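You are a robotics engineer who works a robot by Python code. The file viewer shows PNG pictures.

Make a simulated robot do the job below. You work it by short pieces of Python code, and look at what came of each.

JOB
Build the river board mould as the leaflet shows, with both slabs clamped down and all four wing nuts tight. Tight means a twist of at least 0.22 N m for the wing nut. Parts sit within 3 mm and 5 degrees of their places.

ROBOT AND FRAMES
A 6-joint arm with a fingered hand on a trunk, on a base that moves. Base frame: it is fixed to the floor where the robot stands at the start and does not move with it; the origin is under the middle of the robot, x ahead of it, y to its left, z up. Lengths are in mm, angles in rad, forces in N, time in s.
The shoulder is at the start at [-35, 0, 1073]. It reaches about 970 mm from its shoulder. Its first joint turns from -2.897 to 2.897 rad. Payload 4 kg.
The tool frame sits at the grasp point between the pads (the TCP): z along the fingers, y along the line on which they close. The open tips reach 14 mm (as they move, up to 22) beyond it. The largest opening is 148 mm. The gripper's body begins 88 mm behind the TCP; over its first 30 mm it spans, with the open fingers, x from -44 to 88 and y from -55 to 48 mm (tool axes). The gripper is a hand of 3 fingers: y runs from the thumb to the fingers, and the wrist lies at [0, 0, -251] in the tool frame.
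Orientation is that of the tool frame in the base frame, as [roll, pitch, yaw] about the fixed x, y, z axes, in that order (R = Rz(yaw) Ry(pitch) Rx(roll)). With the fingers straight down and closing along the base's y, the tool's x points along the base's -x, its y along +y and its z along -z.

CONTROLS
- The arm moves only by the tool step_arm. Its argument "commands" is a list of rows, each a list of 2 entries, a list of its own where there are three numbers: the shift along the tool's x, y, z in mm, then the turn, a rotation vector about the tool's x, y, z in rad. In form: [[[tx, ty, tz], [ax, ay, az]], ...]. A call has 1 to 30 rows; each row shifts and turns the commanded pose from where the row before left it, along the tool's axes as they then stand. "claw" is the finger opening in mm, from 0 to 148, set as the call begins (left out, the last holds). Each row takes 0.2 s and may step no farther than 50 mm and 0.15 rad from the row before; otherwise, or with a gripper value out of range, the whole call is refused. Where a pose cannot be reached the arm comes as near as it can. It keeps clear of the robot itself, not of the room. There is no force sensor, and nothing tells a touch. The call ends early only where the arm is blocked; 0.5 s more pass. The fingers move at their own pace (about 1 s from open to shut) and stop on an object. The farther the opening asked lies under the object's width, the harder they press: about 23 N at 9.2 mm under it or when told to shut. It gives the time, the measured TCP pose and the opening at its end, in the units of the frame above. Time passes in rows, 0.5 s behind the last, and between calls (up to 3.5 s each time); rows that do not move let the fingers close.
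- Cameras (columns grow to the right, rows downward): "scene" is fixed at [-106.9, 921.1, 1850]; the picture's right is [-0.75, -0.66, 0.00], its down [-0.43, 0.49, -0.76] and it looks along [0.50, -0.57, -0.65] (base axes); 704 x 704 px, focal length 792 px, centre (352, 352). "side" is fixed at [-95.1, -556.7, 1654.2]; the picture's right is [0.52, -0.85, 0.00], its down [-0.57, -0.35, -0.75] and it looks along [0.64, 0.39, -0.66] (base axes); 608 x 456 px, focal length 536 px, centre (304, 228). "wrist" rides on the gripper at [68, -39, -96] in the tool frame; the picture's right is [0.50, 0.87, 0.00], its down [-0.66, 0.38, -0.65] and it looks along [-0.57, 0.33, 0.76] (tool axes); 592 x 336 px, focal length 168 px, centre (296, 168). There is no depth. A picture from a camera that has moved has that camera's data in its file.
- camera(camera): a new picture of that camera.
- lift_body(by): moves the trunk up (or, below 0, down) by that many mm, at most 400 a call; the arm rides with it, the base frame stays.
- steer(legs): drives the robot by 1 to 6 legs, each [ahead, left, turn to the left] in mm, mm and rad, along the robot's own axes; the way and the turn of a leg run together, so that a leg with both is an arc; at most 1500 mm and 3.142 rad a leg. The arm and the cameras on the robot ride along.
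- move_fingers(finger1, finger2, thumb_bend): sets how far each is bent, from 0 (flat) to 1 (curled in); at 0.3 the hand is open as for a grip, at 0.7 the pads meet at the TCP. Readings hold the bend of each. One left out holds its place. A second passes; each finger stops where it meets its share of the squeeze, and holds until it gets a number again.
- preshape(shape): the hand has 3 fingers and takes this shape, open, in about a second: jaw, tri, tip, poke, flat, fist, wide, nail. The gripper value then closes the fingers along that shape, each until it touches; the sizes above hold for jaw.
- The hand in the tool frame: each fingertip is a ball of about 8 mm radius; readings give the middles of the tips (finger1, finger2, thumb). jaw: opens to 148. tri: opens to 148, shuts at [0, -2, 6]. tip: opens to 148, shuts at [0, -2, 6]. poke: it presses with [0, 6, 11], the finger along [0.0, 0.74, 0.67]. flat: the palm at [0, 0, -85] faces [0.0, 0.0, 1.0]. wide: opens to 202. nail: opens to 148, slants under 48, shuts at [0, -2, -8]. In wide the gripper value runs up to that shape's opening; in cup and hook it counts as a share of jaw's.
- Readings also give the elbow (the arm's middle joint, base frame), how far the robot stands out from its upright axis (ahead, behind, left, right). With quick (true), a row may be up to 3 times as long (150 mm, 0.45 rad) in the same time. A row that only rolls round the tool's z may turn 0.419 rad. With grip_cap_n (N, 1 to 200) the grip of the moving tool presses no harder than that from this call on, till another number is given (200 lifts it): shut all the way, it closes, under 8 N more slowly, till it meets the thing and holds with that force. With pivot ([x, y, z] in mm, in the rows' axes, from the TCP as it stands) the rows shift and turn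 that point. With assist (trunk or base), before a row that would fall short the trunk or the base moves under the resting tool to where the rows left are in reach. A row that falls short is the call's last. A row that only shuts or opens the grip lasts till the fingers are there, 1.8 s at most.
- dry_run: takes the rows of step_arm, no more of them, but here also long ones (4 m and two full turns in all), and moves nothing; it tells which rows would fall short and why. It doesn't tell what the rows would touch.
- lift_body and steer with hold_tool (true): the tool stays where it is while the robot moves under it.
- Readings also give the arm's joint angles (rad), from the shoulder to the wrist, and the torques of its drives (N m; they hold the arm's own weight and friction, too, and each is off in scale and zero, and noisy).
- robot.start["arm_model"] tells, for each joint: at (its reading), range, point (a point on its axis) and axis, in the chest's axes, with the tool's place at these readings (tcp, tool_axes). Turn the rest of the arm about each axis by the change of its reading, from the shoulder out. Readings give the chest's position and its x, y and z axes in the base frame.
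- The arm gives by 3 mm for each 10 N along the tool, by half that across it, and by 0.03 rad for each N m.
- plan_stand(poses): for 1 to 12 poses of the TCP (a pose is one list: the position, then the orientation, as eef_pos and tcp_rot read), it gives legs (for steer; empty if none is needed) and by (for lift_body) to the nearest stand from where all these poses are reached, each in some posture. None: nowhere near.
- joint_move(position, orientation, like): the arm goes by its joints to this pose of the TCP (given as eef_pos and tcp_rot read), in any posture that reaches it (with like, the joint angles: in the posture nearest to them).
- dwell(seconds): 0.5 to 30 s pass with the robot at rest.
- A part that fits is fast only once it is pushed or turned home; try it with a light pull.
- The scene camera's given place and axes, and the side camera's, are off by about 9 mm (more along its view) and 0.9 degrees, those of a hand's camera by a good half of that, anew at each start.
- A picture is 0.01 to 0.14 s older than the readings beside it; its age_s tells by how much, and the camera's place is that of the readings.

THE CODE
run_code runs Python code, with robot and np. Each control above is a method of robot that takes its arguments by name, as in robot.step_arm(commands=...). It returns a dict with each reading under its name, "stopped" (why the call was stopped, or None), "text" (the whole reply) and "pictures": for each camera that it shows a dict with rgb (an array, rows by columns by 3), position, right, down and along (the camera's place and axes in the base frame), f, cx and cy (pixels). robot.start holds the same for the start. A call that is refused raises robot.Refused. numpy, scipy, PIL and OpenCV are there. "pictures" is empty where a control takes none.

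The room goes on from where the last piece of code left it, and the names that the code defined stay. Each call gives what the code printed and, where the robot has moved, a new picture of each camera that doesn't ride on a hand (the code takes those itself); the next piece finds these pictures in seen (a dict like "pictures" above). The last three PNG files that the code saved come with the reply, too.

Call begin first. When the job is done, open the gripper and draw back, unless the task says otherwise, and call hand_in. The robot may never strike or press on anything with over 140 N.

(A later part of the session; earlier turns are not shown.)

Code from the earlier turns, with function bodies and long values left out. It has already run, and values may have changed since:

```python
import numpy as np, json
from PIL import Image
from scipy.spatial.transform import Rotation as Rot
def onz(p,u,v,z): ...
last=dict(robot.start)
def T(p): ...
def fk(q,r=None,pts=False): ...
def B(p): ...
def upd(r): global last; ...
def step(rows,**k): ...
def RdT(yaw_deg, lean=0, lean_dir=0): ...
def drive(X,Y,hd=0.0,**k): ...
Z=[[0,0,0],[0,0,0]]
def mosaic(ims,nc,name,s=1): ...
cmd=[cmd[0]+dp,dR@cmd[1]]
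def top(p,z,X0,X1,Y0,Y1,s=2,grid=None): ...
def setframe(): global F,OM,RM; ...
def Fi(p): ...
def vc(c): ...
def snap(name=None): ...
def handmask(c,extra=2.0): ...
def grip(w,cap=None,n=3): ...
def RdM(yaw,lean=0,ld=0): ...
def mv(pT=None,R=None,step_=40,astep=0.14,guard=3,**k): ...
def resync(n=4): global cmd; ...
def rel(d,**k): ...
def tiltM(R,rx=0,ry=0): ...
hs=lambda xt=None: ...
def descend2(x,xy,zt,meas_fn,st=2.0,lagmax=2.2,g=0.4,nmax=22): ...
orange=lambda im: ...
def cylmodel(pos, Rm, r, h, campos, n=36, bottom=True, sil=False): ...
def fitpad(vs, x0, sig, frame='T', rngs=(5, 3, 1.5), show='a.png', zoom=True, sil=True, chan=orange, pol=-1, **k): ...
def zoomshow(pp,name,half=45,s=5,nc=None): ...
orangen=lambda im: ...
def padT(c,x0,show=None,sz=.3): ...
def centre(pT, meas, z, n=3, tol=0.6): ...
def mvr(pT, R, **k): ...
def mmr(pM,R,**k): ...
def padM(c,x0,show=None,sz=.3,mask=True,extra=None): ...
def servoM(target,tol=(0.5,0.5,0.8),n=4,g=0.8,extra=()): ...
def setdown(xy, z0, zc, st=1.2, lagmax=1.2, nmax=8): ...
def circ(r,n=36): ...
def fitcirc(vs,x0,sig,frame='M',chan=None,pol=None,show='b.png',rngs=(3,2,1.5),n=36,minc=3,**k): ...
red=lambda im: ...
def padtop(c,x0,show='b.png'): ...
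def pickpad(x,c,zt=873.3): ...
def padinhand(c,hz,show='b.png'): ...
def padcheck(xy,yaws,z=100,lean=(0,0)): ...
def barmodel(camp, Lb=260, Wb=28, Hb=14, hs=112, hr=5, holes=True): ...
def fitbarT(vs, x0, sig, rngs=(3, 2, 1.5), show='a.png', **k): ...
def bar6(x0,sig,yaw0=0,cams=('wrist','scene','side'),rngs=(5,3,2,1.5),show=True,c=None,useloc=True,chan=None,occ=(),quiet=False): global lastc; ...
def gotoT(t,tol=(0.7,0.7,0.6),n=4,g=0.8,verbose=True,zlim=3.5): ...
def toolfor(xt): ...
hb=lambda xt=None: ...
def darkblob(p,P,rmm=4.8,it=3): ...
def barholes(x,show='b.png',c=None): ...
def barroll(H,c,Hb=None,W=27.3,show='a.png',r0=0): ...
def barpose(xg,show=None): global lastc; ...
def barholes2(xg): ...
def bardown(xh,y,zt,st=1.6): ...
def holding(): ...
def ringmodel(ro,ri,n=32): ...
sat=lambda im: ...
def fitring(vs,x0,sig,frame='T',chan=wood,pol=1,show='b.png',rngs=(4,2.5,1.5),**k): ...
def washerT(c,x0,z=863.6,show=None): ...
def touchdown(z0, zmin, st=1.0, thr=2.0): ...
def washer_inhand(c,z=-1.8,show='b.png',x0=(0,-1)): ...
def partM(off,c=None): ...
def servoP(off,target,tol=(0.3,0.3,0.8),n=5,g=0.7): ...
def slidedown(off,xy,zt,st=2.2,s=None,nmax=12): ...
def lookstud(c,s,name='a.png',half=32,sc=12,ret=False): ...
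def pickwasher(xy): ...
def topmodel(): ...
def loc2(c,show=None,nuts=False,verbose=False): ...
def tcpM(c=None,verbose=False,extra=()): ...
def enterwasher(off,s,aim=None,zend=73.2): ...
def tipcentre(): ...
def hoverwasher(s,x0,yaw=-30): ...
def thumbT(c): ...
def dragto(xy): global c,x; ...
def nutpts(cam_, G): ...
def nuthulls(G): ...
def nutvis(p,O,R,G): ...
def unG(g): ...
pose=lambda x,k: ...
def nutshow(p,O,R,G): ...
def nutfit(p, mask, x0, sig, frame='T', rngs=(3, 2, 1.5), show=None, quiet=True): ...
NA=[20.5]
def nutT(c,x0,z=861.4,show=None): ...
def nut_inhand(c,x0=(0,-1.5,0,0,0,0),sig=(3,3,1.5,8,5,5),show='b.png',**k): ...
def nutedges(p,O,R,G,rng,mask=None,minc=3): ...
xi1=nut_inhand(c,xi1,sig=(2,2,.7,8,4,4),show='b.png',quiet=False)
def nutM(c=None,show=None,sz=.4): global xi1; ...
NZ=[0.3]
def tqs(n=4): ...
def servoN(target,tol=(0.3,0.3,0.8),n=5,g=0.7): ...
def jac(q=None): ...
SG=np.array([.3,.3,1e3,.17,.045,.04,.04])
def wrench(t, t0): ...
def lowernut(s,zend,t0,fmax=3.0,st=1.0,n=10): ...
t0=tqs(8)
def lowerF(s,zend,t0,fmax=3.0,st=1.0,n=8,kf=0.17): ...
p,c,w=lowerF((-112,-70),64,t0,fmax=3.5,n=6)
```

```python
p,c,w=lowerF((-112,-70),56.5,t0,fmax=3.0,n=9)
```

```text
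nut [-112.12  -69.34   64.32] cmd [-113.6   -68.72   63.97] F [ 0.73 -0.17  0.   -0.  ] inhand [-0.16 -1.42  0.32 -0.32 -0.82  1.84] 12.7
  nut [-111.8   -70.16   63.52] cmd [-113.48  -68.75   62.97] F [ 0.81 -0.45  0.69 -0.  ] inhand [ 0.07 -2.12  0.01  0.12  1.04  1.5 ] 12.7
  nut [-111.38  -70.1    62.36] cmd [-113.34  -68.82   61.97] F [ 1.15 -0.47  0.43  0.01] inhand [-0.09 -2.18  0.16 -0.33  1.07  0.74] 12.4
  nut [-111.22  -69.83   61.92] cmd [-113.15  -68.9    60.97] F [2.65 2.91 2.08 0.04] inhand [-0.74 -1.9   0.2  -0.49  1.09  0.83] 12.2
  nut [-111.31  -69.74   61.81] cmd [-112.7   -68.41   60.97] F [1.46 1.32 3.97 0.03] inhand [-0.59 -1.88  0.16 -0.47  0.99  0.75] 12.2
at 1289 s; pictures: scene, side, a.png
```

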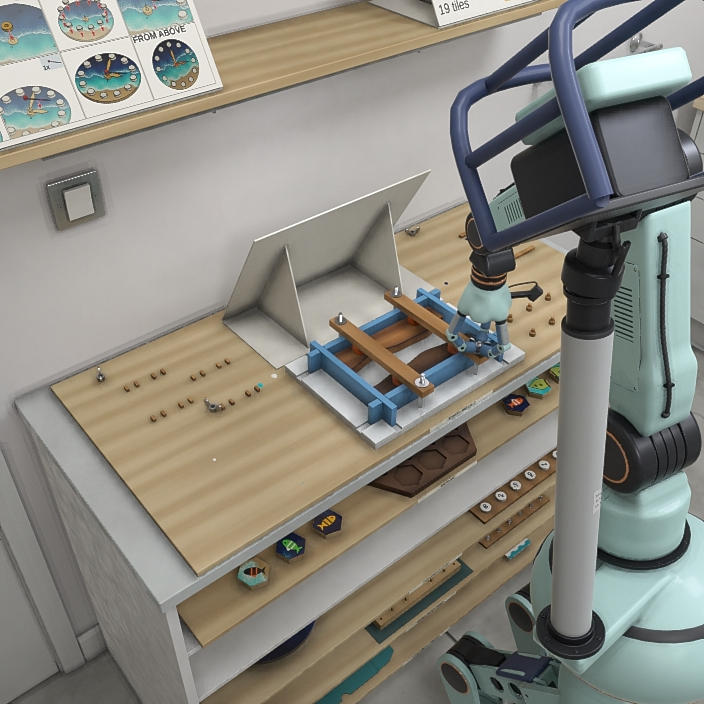

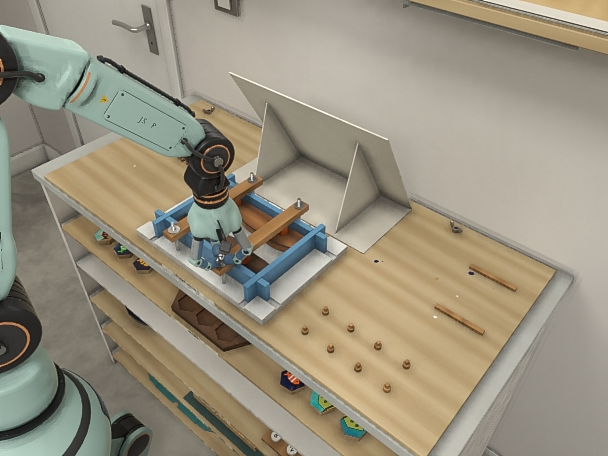

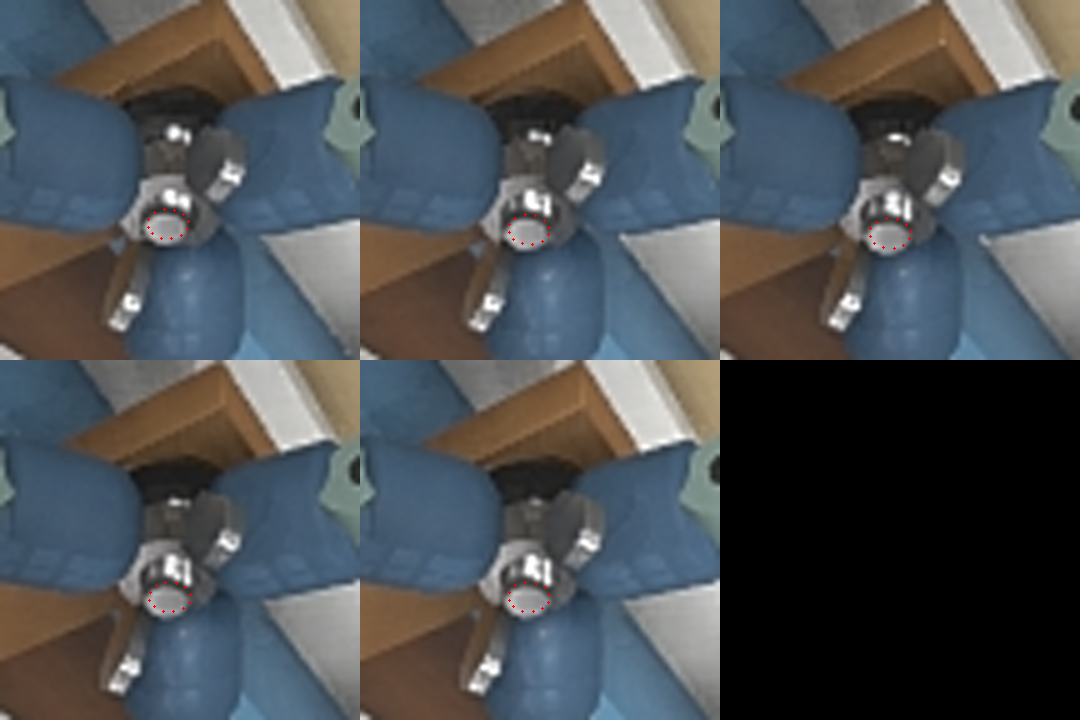

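```python
def yawM(R=None):
    R=RM.T@(cmd[1] if R is None else R);return float(np.degrees(np.arctan2(-R[0,1],R[1,1])))
def turn(deg,d=(0,0,0),off=(-0.3,-1.9,0),astep=0.14,**k):
    # clockwise seen from above, about the nut's axis
    P0=cmd[0]+cmd[1]@np.array(off,float);Rr=Rot.from_rotvec(-RM[:,2]*np.radians(deg)).as_matrix()
    mv(T(P0+Rr@(cmd[0]-P0)+RM@np.array(d,float)),Rr@cmd[1],quiet=True,astep=astep,**k)
def screw(s,n,deg,t0,fz=2.5,mz=0.1,kf=0.17,show=True,zmin=55.5):
    ims=[];w=wrench(tqs(3),t0)
    for i in range(n):
        e=np.clip(w[:2]*kf,-.8,.8);dz=np.clip((w[2]-fz)*0.15,-.5,.5)
        if Fi(cmd[0])[2]+dz<zmin: dz=0
        turn(deg,[e[0],e[1],dz]);w=wrench(tqs(3),t0);p,c=nutM()
        print('  yaw',round(yawM()),'nut',p,'cmd',Fi(cmd[0]),'F',w,'inhand',xi1[2:],last['width']);ims.append(lookstud(c,s,ret=True,half=36,sc=4))
        if abs(w[3])>mz or np.linalg.norm(w[:3])>12: break
    if show: mosaic(ims,4,'a.png')
    return p,c,w
p,c,w=screw((-112,-70),8,30,t0)
print(last['joint angles'])
```

```text
yaw 0 nut [-111.89  -70.94   61.82] cmd [-111.54  -67.76   61.15] F [-0.61 -2.79  0.01  0.02] inhand [0.   2.71 5.74 0.46] 12.8
  yaw -30 nut [-111.29  -70.27   60.89] cmd [-110.65  -68.34   60.77] F [ 0.79 -0.95 -0.78  0.02] inhand [0.44 5.98 1.   0.72] 13.3
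  yaw -60 nut [-110.94  -70.67   60.77] cmd [-109.71  -69.09   60.28] F [ 1.12 -0.88  2.02  0.02] inhand [0.45 5.89 0.59 0.26] 12.4
  yaw -90 nut [-110.21  -71.45   60.27] cmd [-109.11  -70.15   60.21] F [-1.24  0.32  1.33  0.02] inhand [ 0.46 11.1   0.4   0.43] 13.1
  yaw -120 nut [-111.55  -71.39   60.25] cmd [-109.43  -71.09   60.03] F [-0.62 -2.16  1.37  0.03] inhand [ 0.37 10.62  1.32 -0.36] 12.3
  yaw -150 nut [-111.88  -70.72   60.7 ] cmd [-110.12  -72.26   59.86] F [-1.03 -1.34  1.49  0.  ] inhand [ 0.18 10.33  1.53 -0.36] 12.7
  yaw -180 nut [-111.95  -70.56   60.14] cmd [-111.2   -72.89   59.71] F [ 0.64 -2.14  0.62  0.01] inhand [ 0.28 10.2   1.26 -0.86] 12.9
  yaw 150 nut [-112.57  -69.86   59.6 ] cmd [-112.09  -73.15   59.43] F [-2.54 -1.02  1.8   0.  ] inhand [ 0.18 10.58  1.5   0.67] 12.6
[0.243, 0.009, 0.0, 2.183, 0.063, 0.778, 1.81]
at 1307 s; pictures: scene, side, a.png
```

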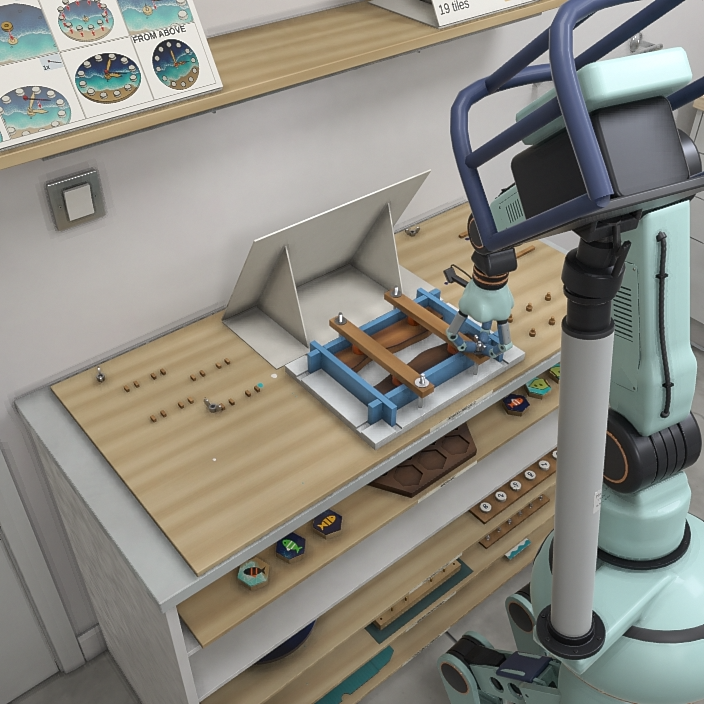

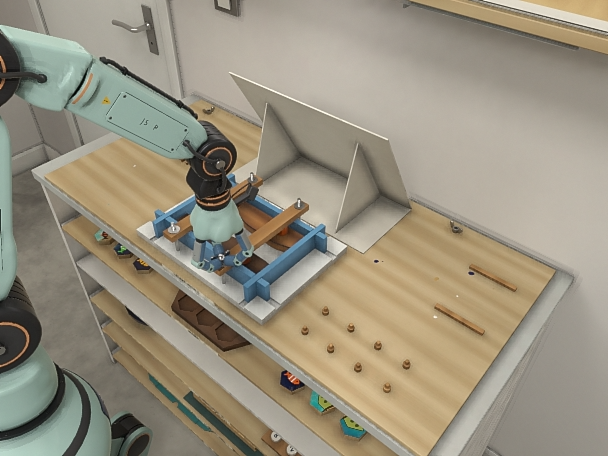

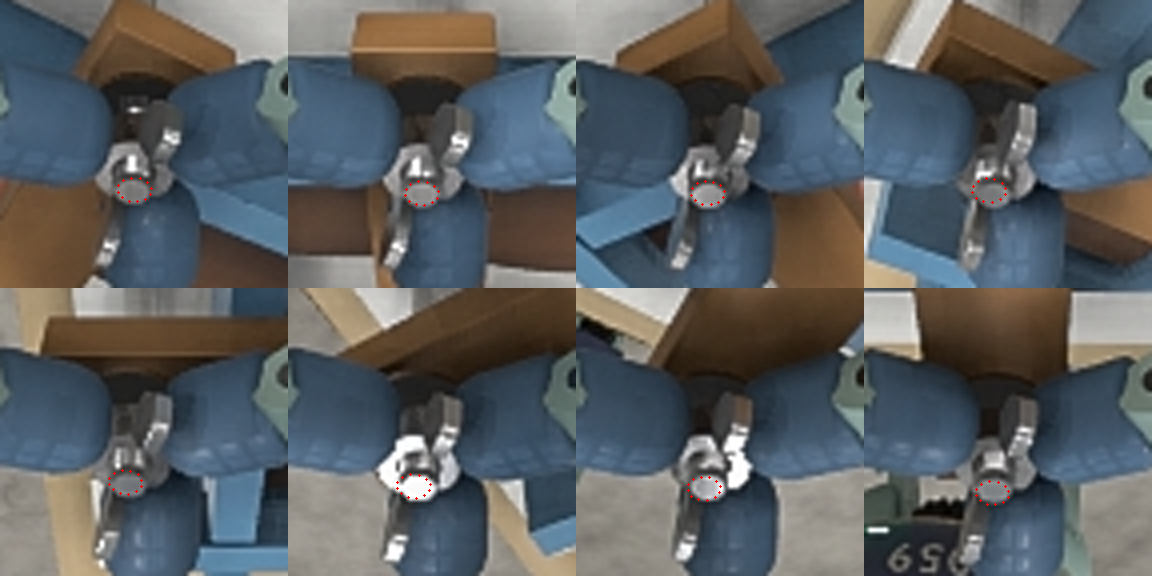

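```python
for k in range(3):
    rel([0,0,0.8],step_=2);w=wrench(tqs(3),t0);p,c=nutM();print(p,Fi(cmd[0]),w,xi1)
    if w[2]<-2.5: break
grip(46,200);
def nutS(s,a0,z0,c=None,show=None,sxy=1.0):
    p,c=tcpM(c);x=nutfit(vc(c),handmask(c,1),[s[0],s[1],z0,a0,0,0],[sxy,sxy,3,8,.5,.5],frame='M',show=show);return x,c
x,c=nutS((-112,-70),-19.4,59.6,show='a.png');print(x,nutfit.q)
rel([0,0,35],step_=10);c=snap('b.png')
```

```text
[-112.69  -69.73   59.57] [-112.09  -73.15   60.23] [-1.84 -1.    0.89  0.07] [-2.46 -1.86  0.22 10.41  1.84  1.21]
[-112.04  -69.9    60.13] [-112.09  -73.15   61.03] [-2.8  -3.56 -1.57  0.04] [-1.71 -1.82  0.22 10.55  1.51  0.65]
[-111.69  -69.97   60.19] [-112.09  -73.15   61.83] [-4.39 -2.08 -2.79  0.06] [-1.78 -1.91  0.4  10.71  1.78 -0.76]
grip 47.7 [[25.8, 14.3, -7.9], [-27.4, 15.4, -8.7], [-0.6, -30.8, -7.1]] 
[-111.15  -70.29   61.14  -18.49    0.11    0.02] (67, 0.14, 43)
at 1313 s; pictures: scene, side, a.png, b.png
```

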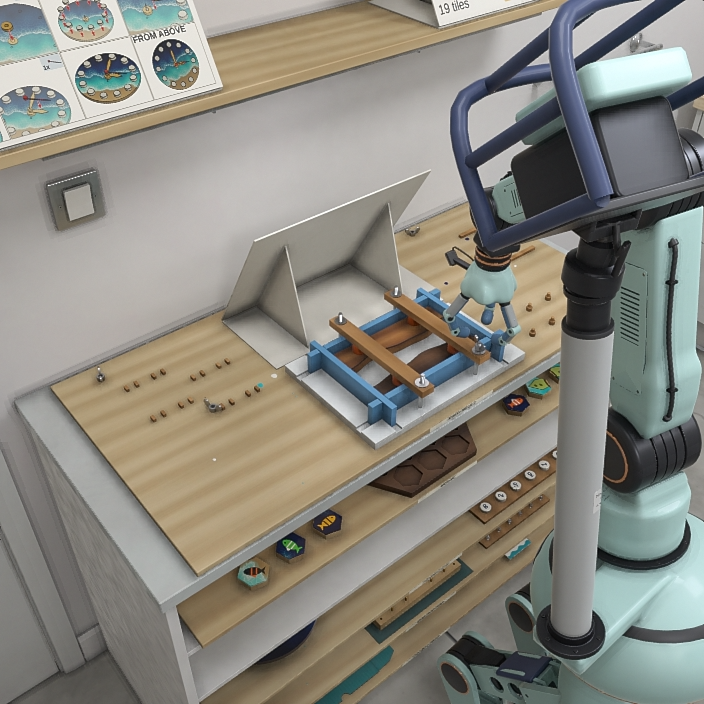

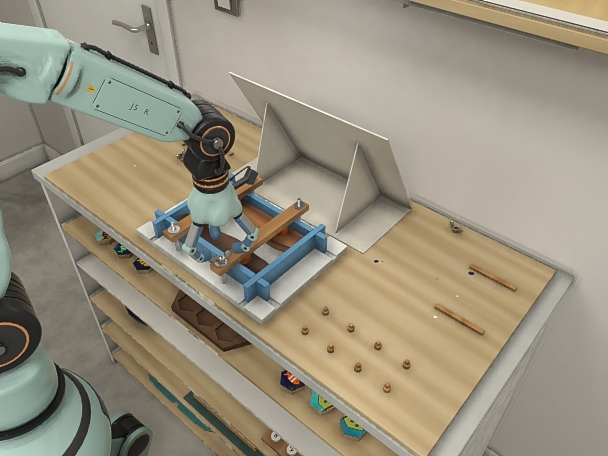

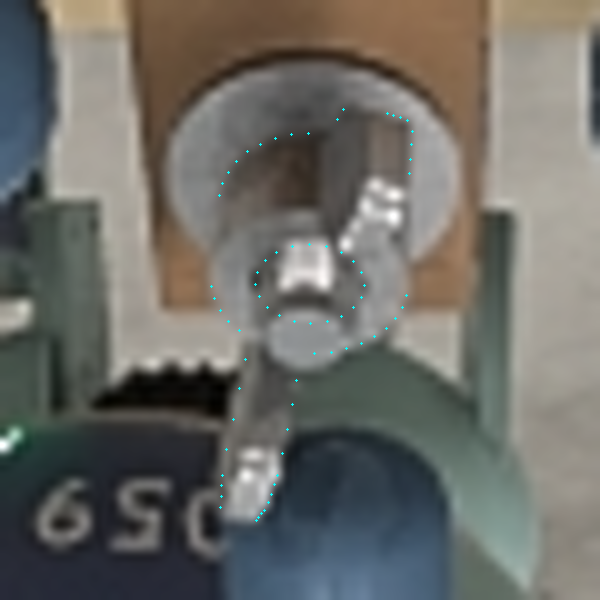

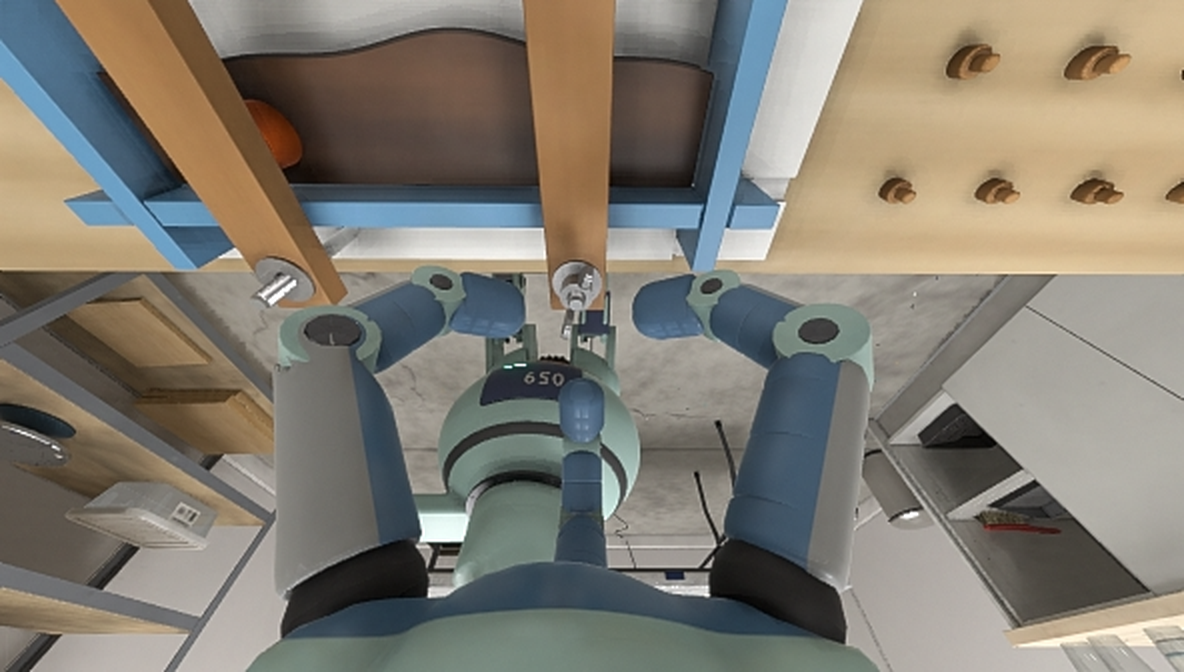

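```python
NUTS=True
NANG={(-112,-70):-18.5}
mmr([-100,-70,140],RdM(20),quiet=True);mv([520,100,1020],RdT(20),quiet=True)
drive(110,440);resync()
mv([640,440,940],RdT(20),quiet=True);mv([672,438,900],RdT(22),quiet=True);c=snap('b.png')
Image.fromarray(top(vc(c),865,610,750,360,520,s=5,grid=20)).save('a.png')
```

```text
base [109.467, 434.286, 0.022] None
t 1325.3 T [ 518.9  446.8 1020. ] z-axis [-0.001, -0.005, -1.0] yaw 20.4 w 47.1 q [-0.01, 0.063, 0.0, 1.827, -0.007, 1.072, -1.892] stopped None
resync [ 0.06 -1.36  0.02  1.2  -3.81 -1.76] [0.5  0.46 0.45 1.13 1.5  1.64]
at 1332 s; pictures: scene, side, b.png, a.png
```

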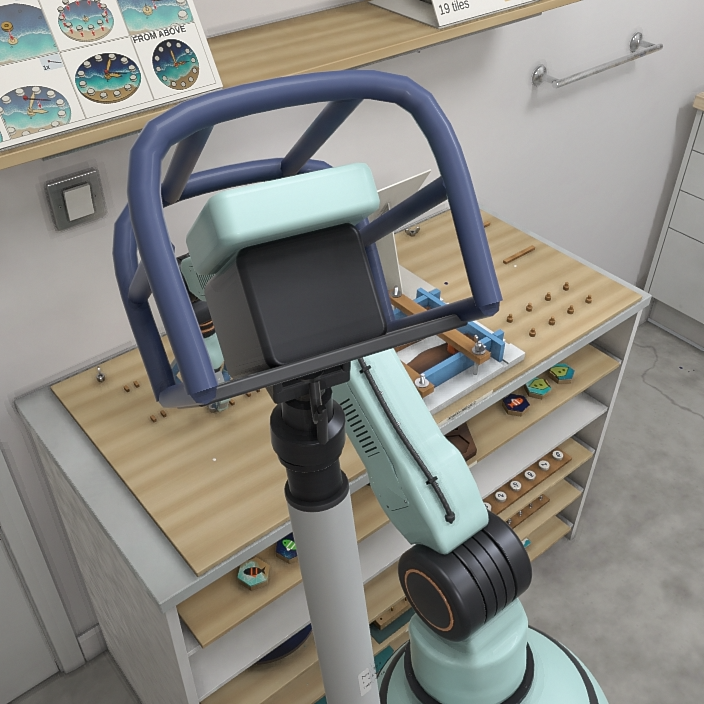

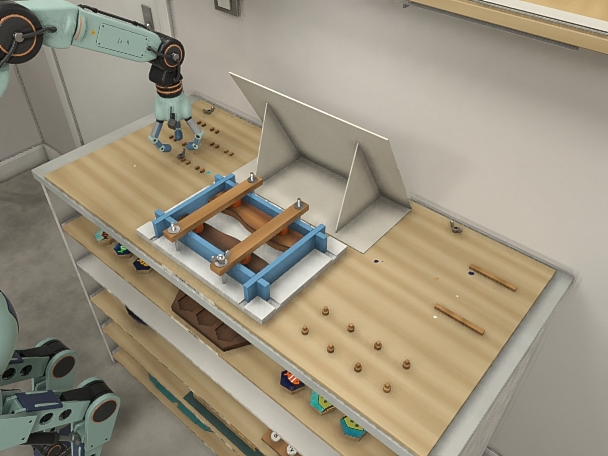

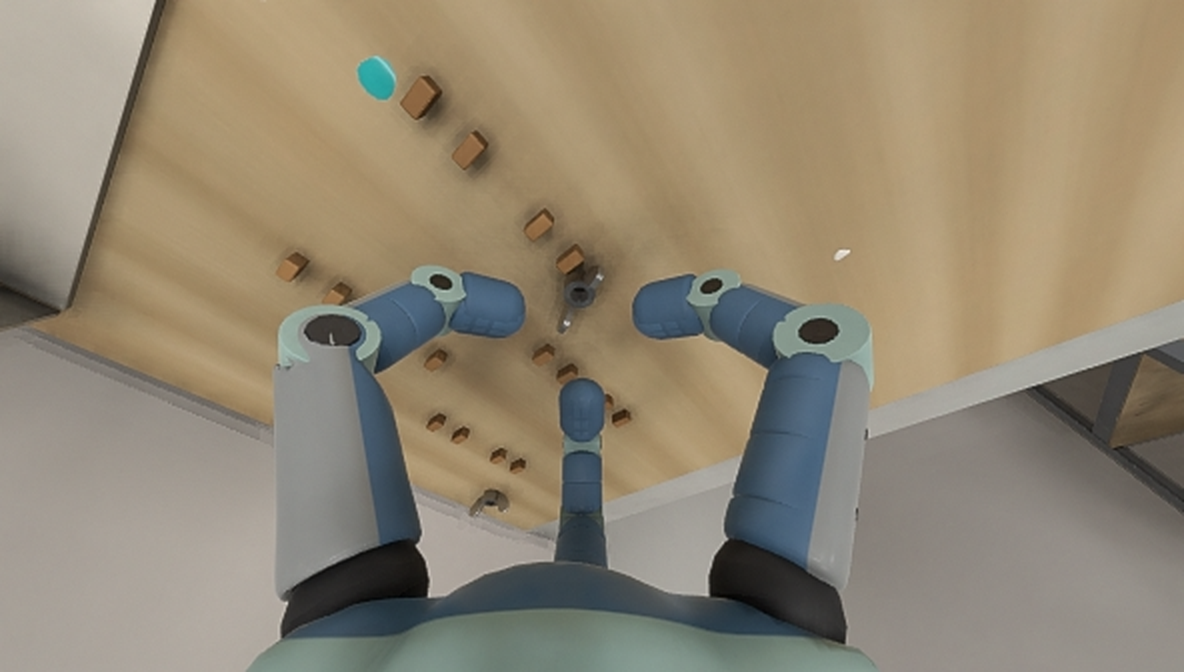

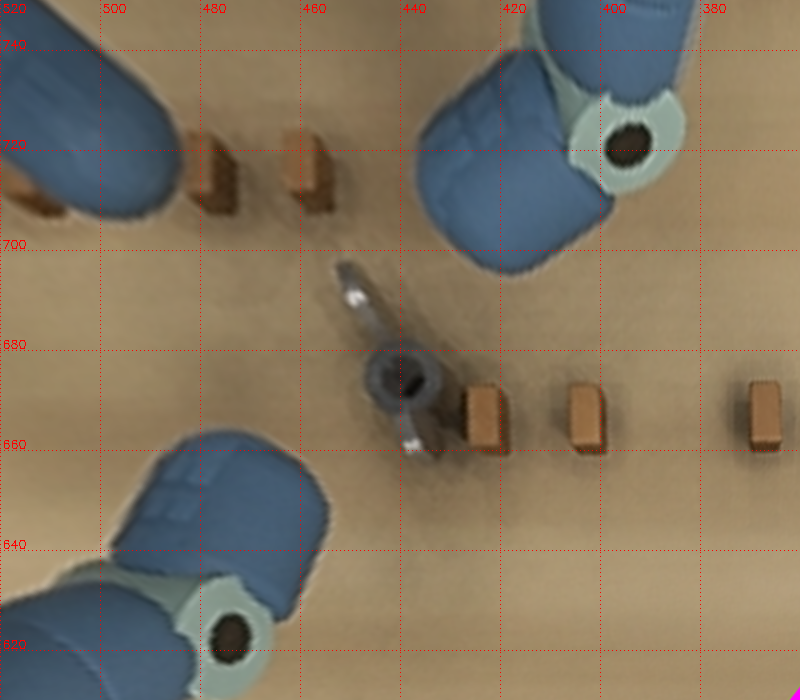

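```python
NA[0]=22;x=nutT(c,[671,437]);x=nutT(c,x);print(x,nutfit.q);v0=nutfit.view
upd(robot.preshape(shape='jaw'));grip(70,200)
u=np.array([np.cos(np.radians(142)),np.sin(np.radians(142))])
tp=x[:2]+17*u
mv([tp[0],tp[1],910],RdT(52),quiet=True);mv([tp[0],tp[1],888],quiet=True,step_=8);c=snap('b.png');x=nutT(c,x);print(x,nutfit.q,T(c['m'][0]))
print([T(c['m'][0]+c['m'][1]@np.array(t)) for t in last['fingertips']])
Image.fromarray(top(vc(c),869.4,610,750,360,520,s=5,grid=20)).save('a.png')
```

```text
[672.19 436.67 861.4   20.96  -0.08   0.1 ] (71, 0.07, 66)
grip 69.6 [[36.7, 22.1, 6.0], [-36.5, 21.2, 6.2], [0.3, -42.4, 4.9]] 
[672.66 436.64 861.39  25.68   0.58   0.  ] (67, 0.4, 31) [659.07 447.24 886.46]
[array([619.06, 431.88, 880.53]), array([664.81, 489.03, 880.07]), array([692.3 , 420.89, 881.67])]
at 1337 s; pictures: scene, side, b.png, a.png
```

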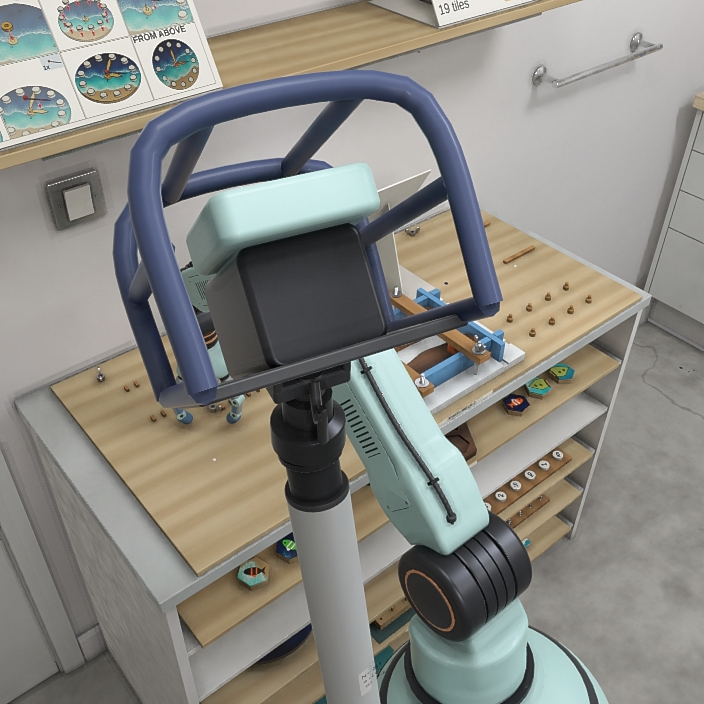

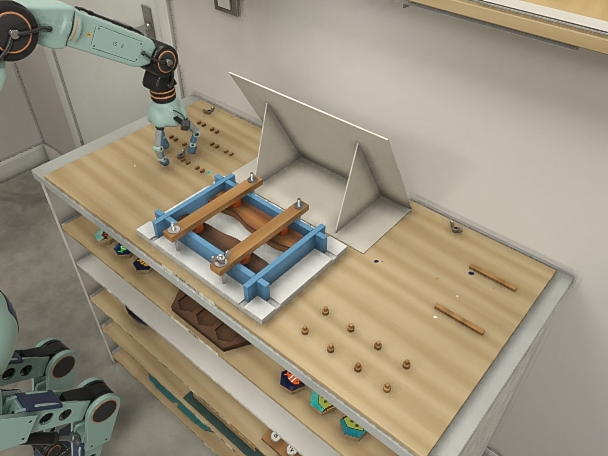

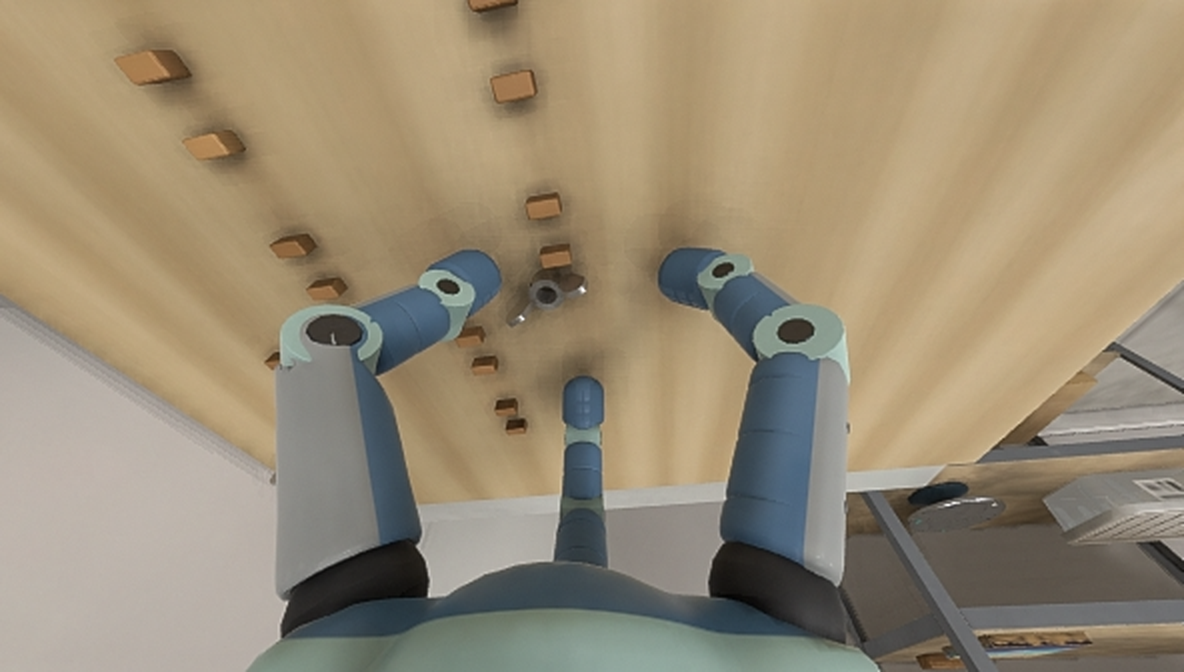

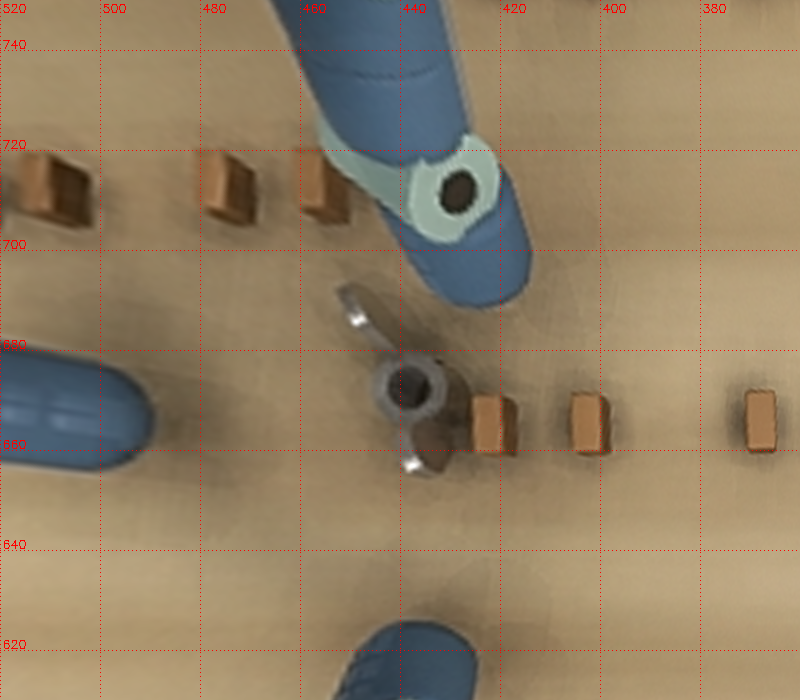

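```python
def nutfind(c,x0,a0=None,rad=8,show=None):
    # dark hole near x0, then try wing angles
    p=vc(c);best=None;uv=darkblob(p,B([x0[0],x0[1],870.4]),rmm=4.3,it=5);h=T(onz(p,uv[0],uv[1],870.4));m=handmask(c,1)
    for a in (np.arange(-90,90,10) if a0 is None else a0+np.array([-20,-10,0,10,20])):
        try: x=nutfit(p,m,[h[0],h[1],861.4,a,0,0],[1,1,.05,8,.3,.3],rngs=(2.5,1.5))
        except Exception as e_: continue
        if best is None or nutfit.q[2]>best[0]: best=(nutfit.q[2],x,nutfit.q,nutfit.view)
    nutfit.q=best[2];nutfit.view=best[3];NA[0]=best[1][3]
    if show: zoomshow([best[3]],show,half=30,s=10)
    return best[1]
t0=tqs(4)
p,c=gotoT([659.3,447.5,880]);p,c=gotoT([659.3,447.5,876.9],zlim=1.5);print(wrench(tqs(3),t0))
x=np.array([672.3,437.3,861.4,21,0,0]);vs=[];th_=lambda c:T(c['m'][0]+c['m'][1]@np.array(last['fingertips'][2]))
for k,d in enumerate((10,5,5,6)):
    mv(T(cmd[0])+np.r_[u*d,0],quiet=True,step_=2.5);c=snap();tb=th_(c);g=x[:2]+u*max(0,15-(x[:2]-tb[:2])@u)
    x=nutfind(c,g,x[3]);w=wrench(tqs(2),t0);print(tb,x,nutfit.q,w);vs.append(nutfit.view)
    if np.linalg.norm(w[:3])>4: break
zoomshow(vs,'a.png',half=40,s=6,nc=2)
```

```text
at [659.07 447.24 886.56] cmd-z 888.0 tq -24.49 -9.47
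  at [659.39 447.1  879.3 ] cmd-z 881.4 tq -24.7 -9.67
  at [659.84 448.65 880.8 ] cmd-z 882.0 tq -24.74 -9.95
  at [658.6  447.11 880.11] cmd-z 881.4 tq -24.97 -9.53
  at [658.6  447.11 880.11] cmd-z 881.4 tq -24.97 -9.53
  at [659.03 447.17 877.65] cmd-z 878.2 tq -24.39 -9.64
  at [658.99 447.35 877.34] cmd-z 877.5 tq -23.3 -8.61
[-0.18  0.14  2.11 -0.01]
[685.05 426.13 872.66] [672.7  437.04 861.41  20.9   -0.18   0.07] (74, 0.12, 62) [-0.09  0.21  0.57  0.01]
[680.19 430.27 871.74] [668.99 439.68 861.39  22.79   0.03   0.09] (72, 0.12, 65) [ 0.18 -0.25  0.92  0.  ]
[677.13 432.38 872.04] [666.49 442.49 861.4   23.52  -0.03   0.04] (73, 0.1, 69) [ 0.48 -0.58  4.33 -0.06]
at 1347 s; pictures: scene, side, a.png
```

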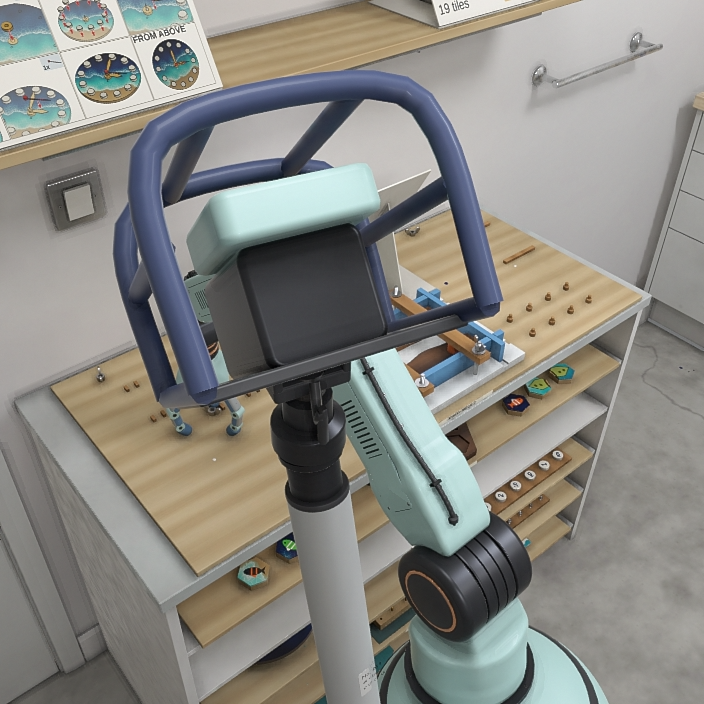

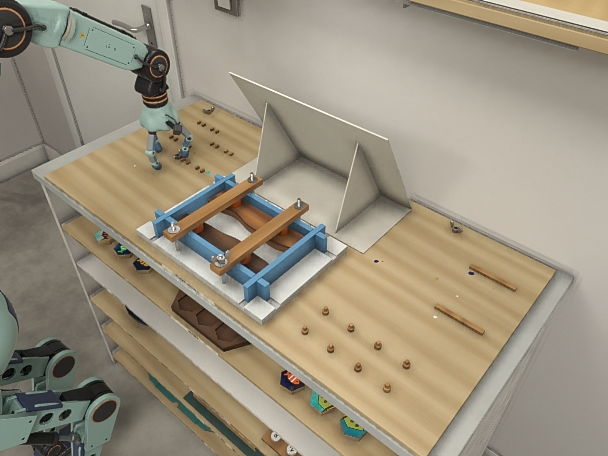

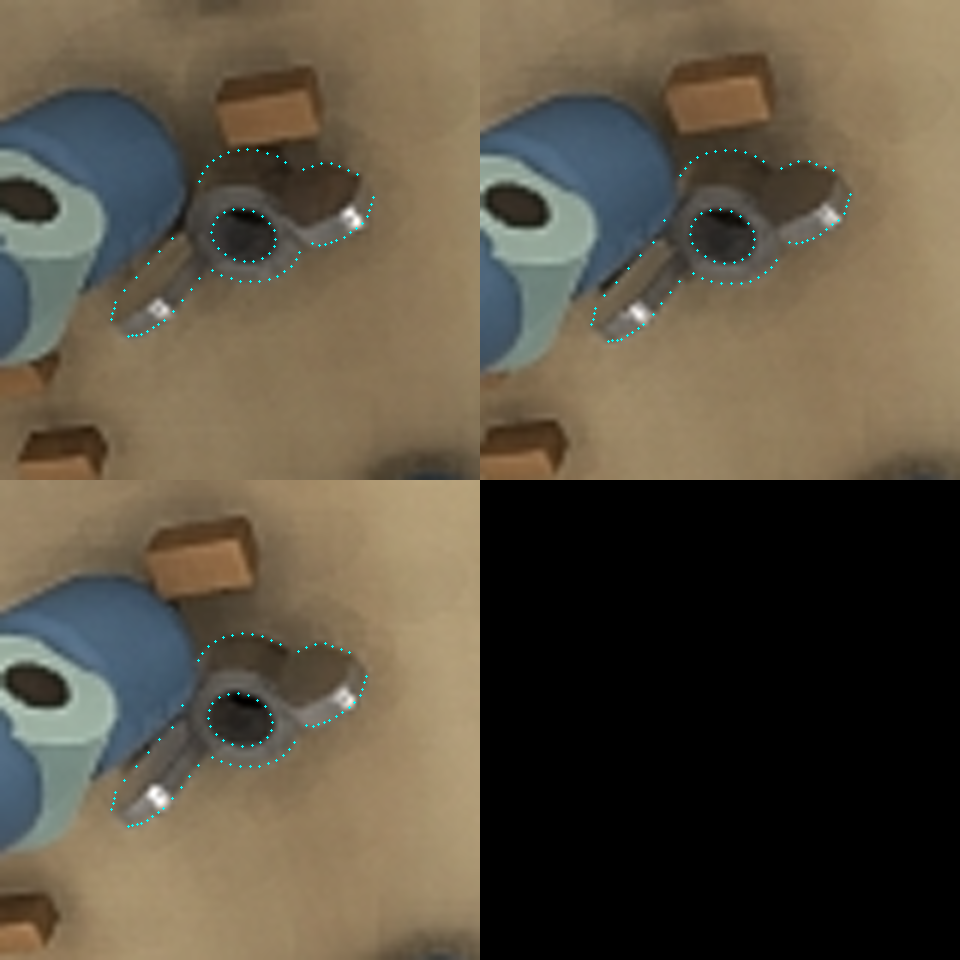

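```python
mv(T(cmd[0])+[0,0,1.0],quiet=True);vs=[]
for k in range(8):
    c=snap();tb=th_(c);uu=x[:2]-tb[:2];uu/=np.linalg.norm(uu);a=np.degrees(np.arctan2(uu[1],uu[0]));a2=a+np.clip((a-125)*.8,-12,12);uu=np.array([np.cos(np.radians(a2)),np.sin(np.radians(a2))])
    mv(T(cmd[0])+np.r_[uu*6.5,0],quiet=True,step_=2.5);c=snap();tb=th_(c)
    x=nutfind(c,x[:2]+uu*6,x[3]);w=wrench(tqs(2),t0);print(round(a),tb,x,nutfit.q,w);vs.append(nutfit.view)
    if np.linalg.norm(w[:3])>5 or nutfit.q[2]<40: break
zoomshow(vs,'a.png',half=35,s=4,nc=4)
```

```text
134 [670.58 436.41 872.94] [660.56 447.1  861.41  23.89  -0.07  -0.23] (73, 0.09, 67) [ 0.14  0.06  0.62 -0.05]
133 [667.14 440.57 873.56] [657.29 450.98 861.4   23.82  -0.15  -0.02] (73, 0.11, 68) [ 0.24 -0.16  1.48 -0.02]
133 [660.57 444.79 872.04] [650.33 455.02 861.39  23.32   0.02   0.15] (72, 0.1, 62) [ 0.08 -0.42  1.9   0.01]
135 [655.4  448.95 872.99] [645.84 459.9  861.4   21.08   0.09   0.07] (69, 0.11, 66) [-0.01 -0.37  1.92 -0.03]
131 [651.7  454.42 871.2 ] [641.84 465.04 861.39  20.37   0.03   0.21] (69, 0.1, 63) [ 0.22 -0.15  2.64  0.03]
133 [646.13 458.86 873.73] [636.98 470.36 861.4   19.42  -0.25   0.05] (74, 0.1, 71) [ 0.26 -0.19  2.57 -0.04]
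129 [642.46 463.24 872.68] [633.   473.99 861.39  19.04  -0.01   0.12] (69, 0.13, 65) [ 0.17 -0.32  3.14 -0.05]
131 [638.02 468.25 873.62] [628.93 479.8  861.4   19.    -0.05   0.05] (73, 0.1, 69) [ 0.22 -0.09  2.91 -0.01]
at 1360 s; pictures: scene, side, a.png
```

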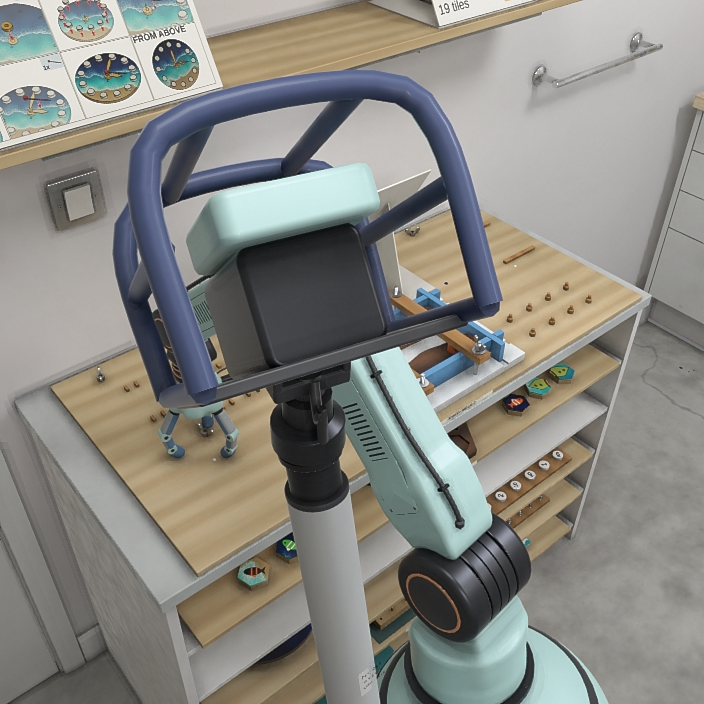

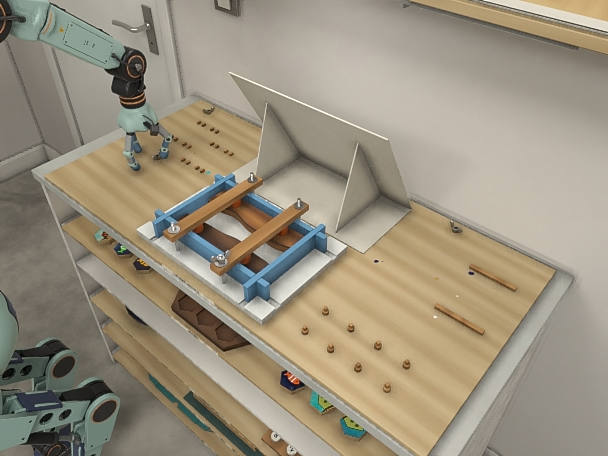

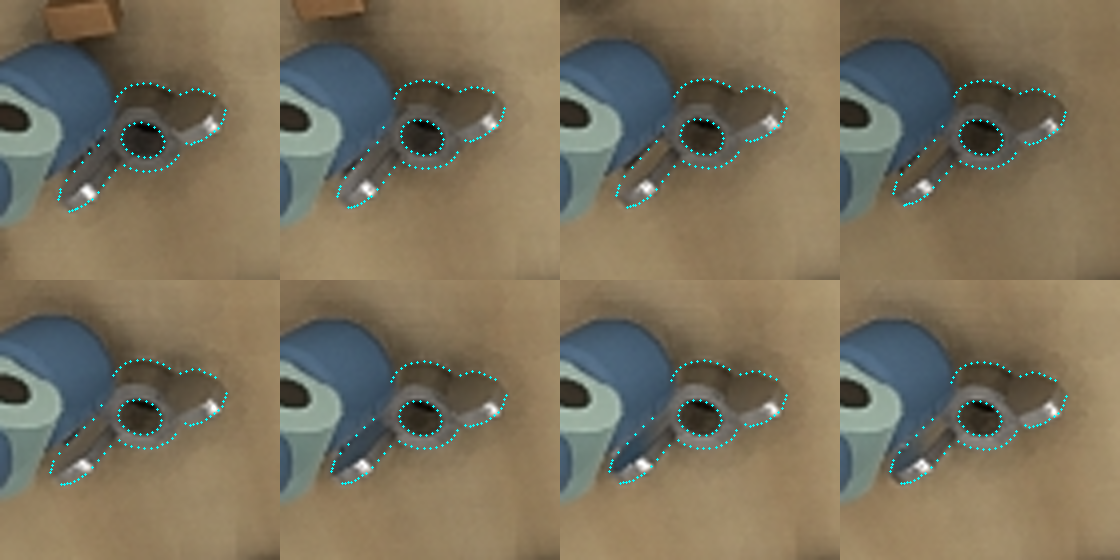

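```python
def picknut(x):
    global xi1
    a=(x[3]+130)%180-130;NA[0]=x[3]
    mvr([x[0],x[1],900],RdT(a),quiet=True);upd(robot.preshape(shape='nail'));grip(40,200)
    mv([x[0],x[1],884],quiet=True,step_=8);c=snap();x=nutfind(c,x,x[3]);print(x,nutfit.q)
    if nutfit.q[2]<40: raise RuntimeError('nut not seen')
    a=(x[3]+130)%180-130;mv([x[0],x[1],874],RdT(a),quiet=True,step_=5)
    c,x,e=centre(x[:2],nutT,870,tol=0.7);ty=np.array([-np.sin(np.radians(a)),np.cos(np.radians(a))])*1.5
    mv(T(cmd[0])+[e[0]*.7+ty[0],e[1]*.7+ty[1],e[2]-5],quiet=True,step_=3)
    c=touchdown(865,856,thr=1.6);x=nutT(c,x);xi=nut_inhand(c,show=None,quiet=False)
    r=step([Z],claw=0,grip_cap_n=5);r=step([Z]*3);c0=snap()
    xi0=nut_inhand(c0,xi,sig=(2,2,.3,8,1,1),show=None,quiet=False);v0=nutfit.view
    mv(T(cmd[0])+[0,0,24],step_=8,quiet=True);c=snap();print(last['width'],last['fingertips'])
    xi1=nut_inhand(c,xi0,sig=(2,2,1,8,4,4),show=None,quiet=False);zoomshow([v0,nutfit.view],'a.png',half=30,s=10)
mv(T(cmd[0])+[5,-6,0],quiet=True,step_=4);mv(T(cmd[0])+[0,0,28],quiet=True,step_=10)
picknut(x)
```

```text
grip 38.2 [[24.4, 13.8, -8.3], [-24.0, 14.0, -8.5], [0.2, -28.0, -8.3]] 
[627.37 478.6  861.39  19.23   0.19   0.07] (75, 0.11, 69)
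  offset [ 0.99  0.02 -1.92]
  offset [ 0.97  0.04 -1.44]
  offset [-0.24  0.11 -0.62]
  cmd 865.4 at [627.83 481.73 864.34] dtq 0.1 [-8.3, -8.5, -8.3]
  cmd 864.4 at [627.83 480.8  863.06] dtq 0.2 [-8.3, -8.5, -8.3]
  cmd 863.4 at [628.04 481.22 861.79] dtq 0.1 [-8.3, -8.5, -8.3]
  cmd 862.4 at [628.12 481.29 861.52] dtq 0.9 [-8.3, -8.5, -8.3]
  cmd 861.4 at [628.04 481.28 861.43] dtq 2.2 [-8.3, -8.5, -8.3]
nut [-0.19 -1.44  1.08 -0.66  0.19  1.18] sd [0.39 0.15 0.42 0.26 0.35 0.54] (75, 0.1, 65)
nut [-1.42 -0.99  1.1  -1.08 -0.94  1.89] sd [0.26 0.15 0.28 0.22 0.52 0.51] (48, 0.19, 37)
13.1 [[11.1, 6.6, -8.3], [-11.4, 6.6, -8.7], [0.2, -15.0, -8.5]]
nut [-3.41 -0.32  0.68 -1.75 -3.49  6.42] sd [0.8  0.37 0.8  0.4  0.81 1.07] (45, 0.24, 31)
at 1376 s; pictures: scene, side, a.png
```

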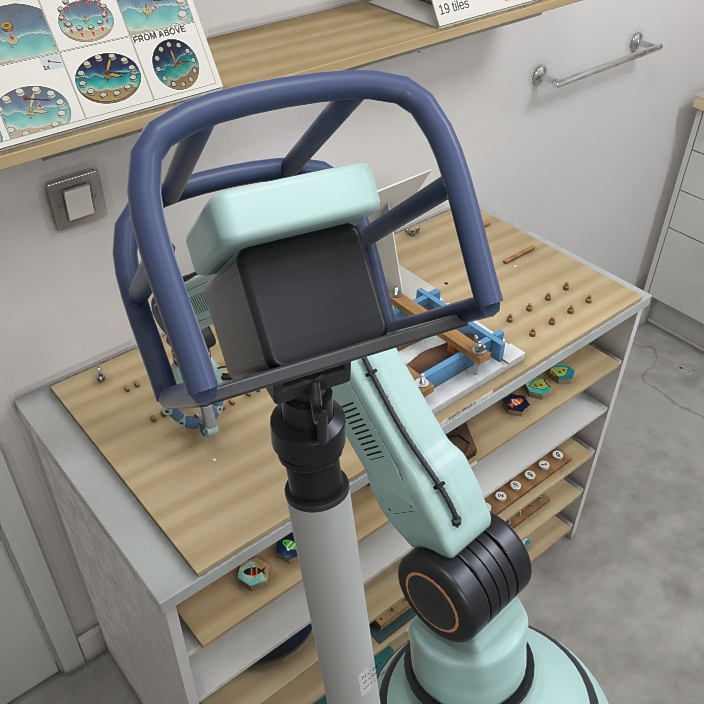

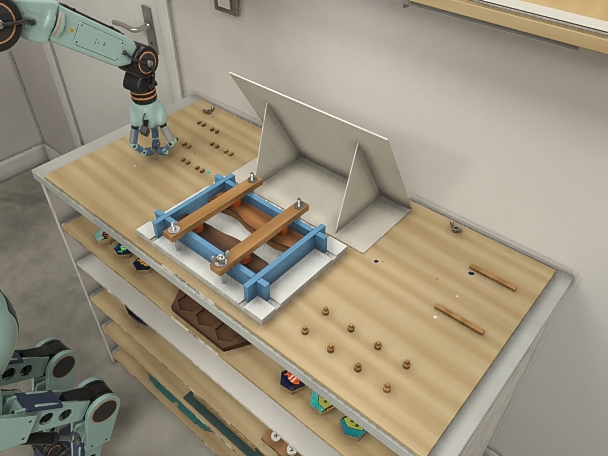

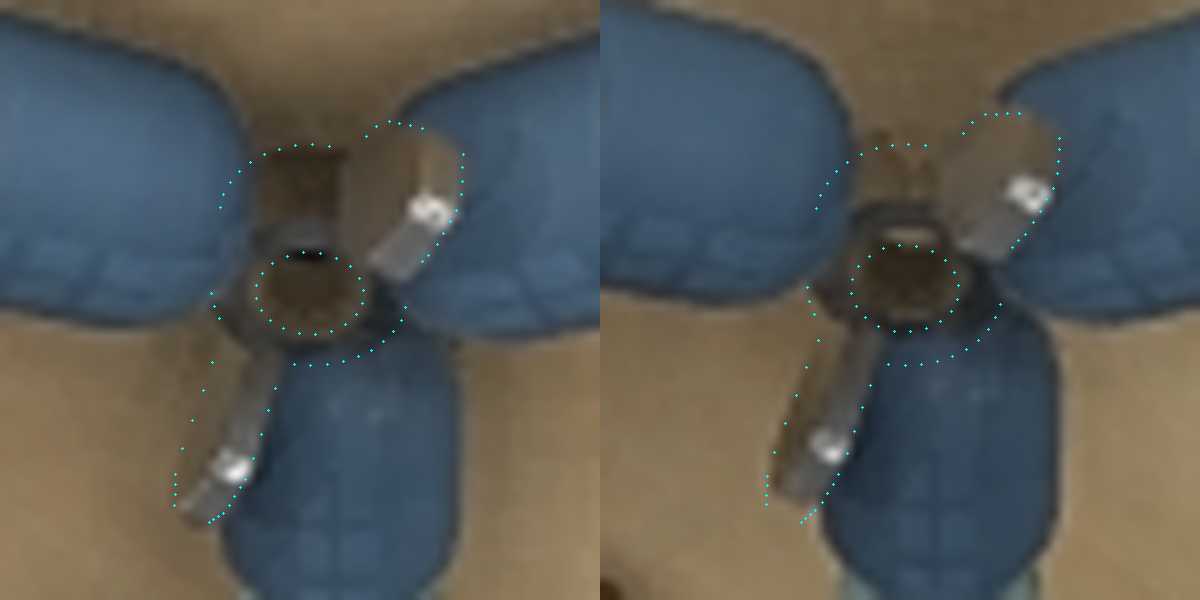

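```python
step([Z]*2);c=snap();print(last['width'],last['fingertips'])
def nut_best(c,show='a.png',z=0.5,sz=.7):
    best=None
    for dx in (-1.5,0,1.5,3):
      for dy in (-2.2,-1):
        x=nut_inhand(c,[dx,dy,z,-1,0,0],sig=(3,3,sz,8,4,4),show=None)
        if best is None or nutfit.q[2]>best[0]: best=(nutfit.q[2],x,nutfit.q,nutfit.view)
    print('best',best[1],best[2])
    if show: zoomshow([best[3]],show,half=30,s=10)
    return best[1]
xi1=nut_best(c)
```

```text
12.8 [[11.1, 6.6, -8.3], [-11.4, 6.6, -8.7], [0.2, -15.0, -8.5]]
best [-1.83 -0.66  0.87 -3.08 -5.38 12.86] (43, 0.17, 31)
at 1377 s; pictures: scene, side, a.png
```

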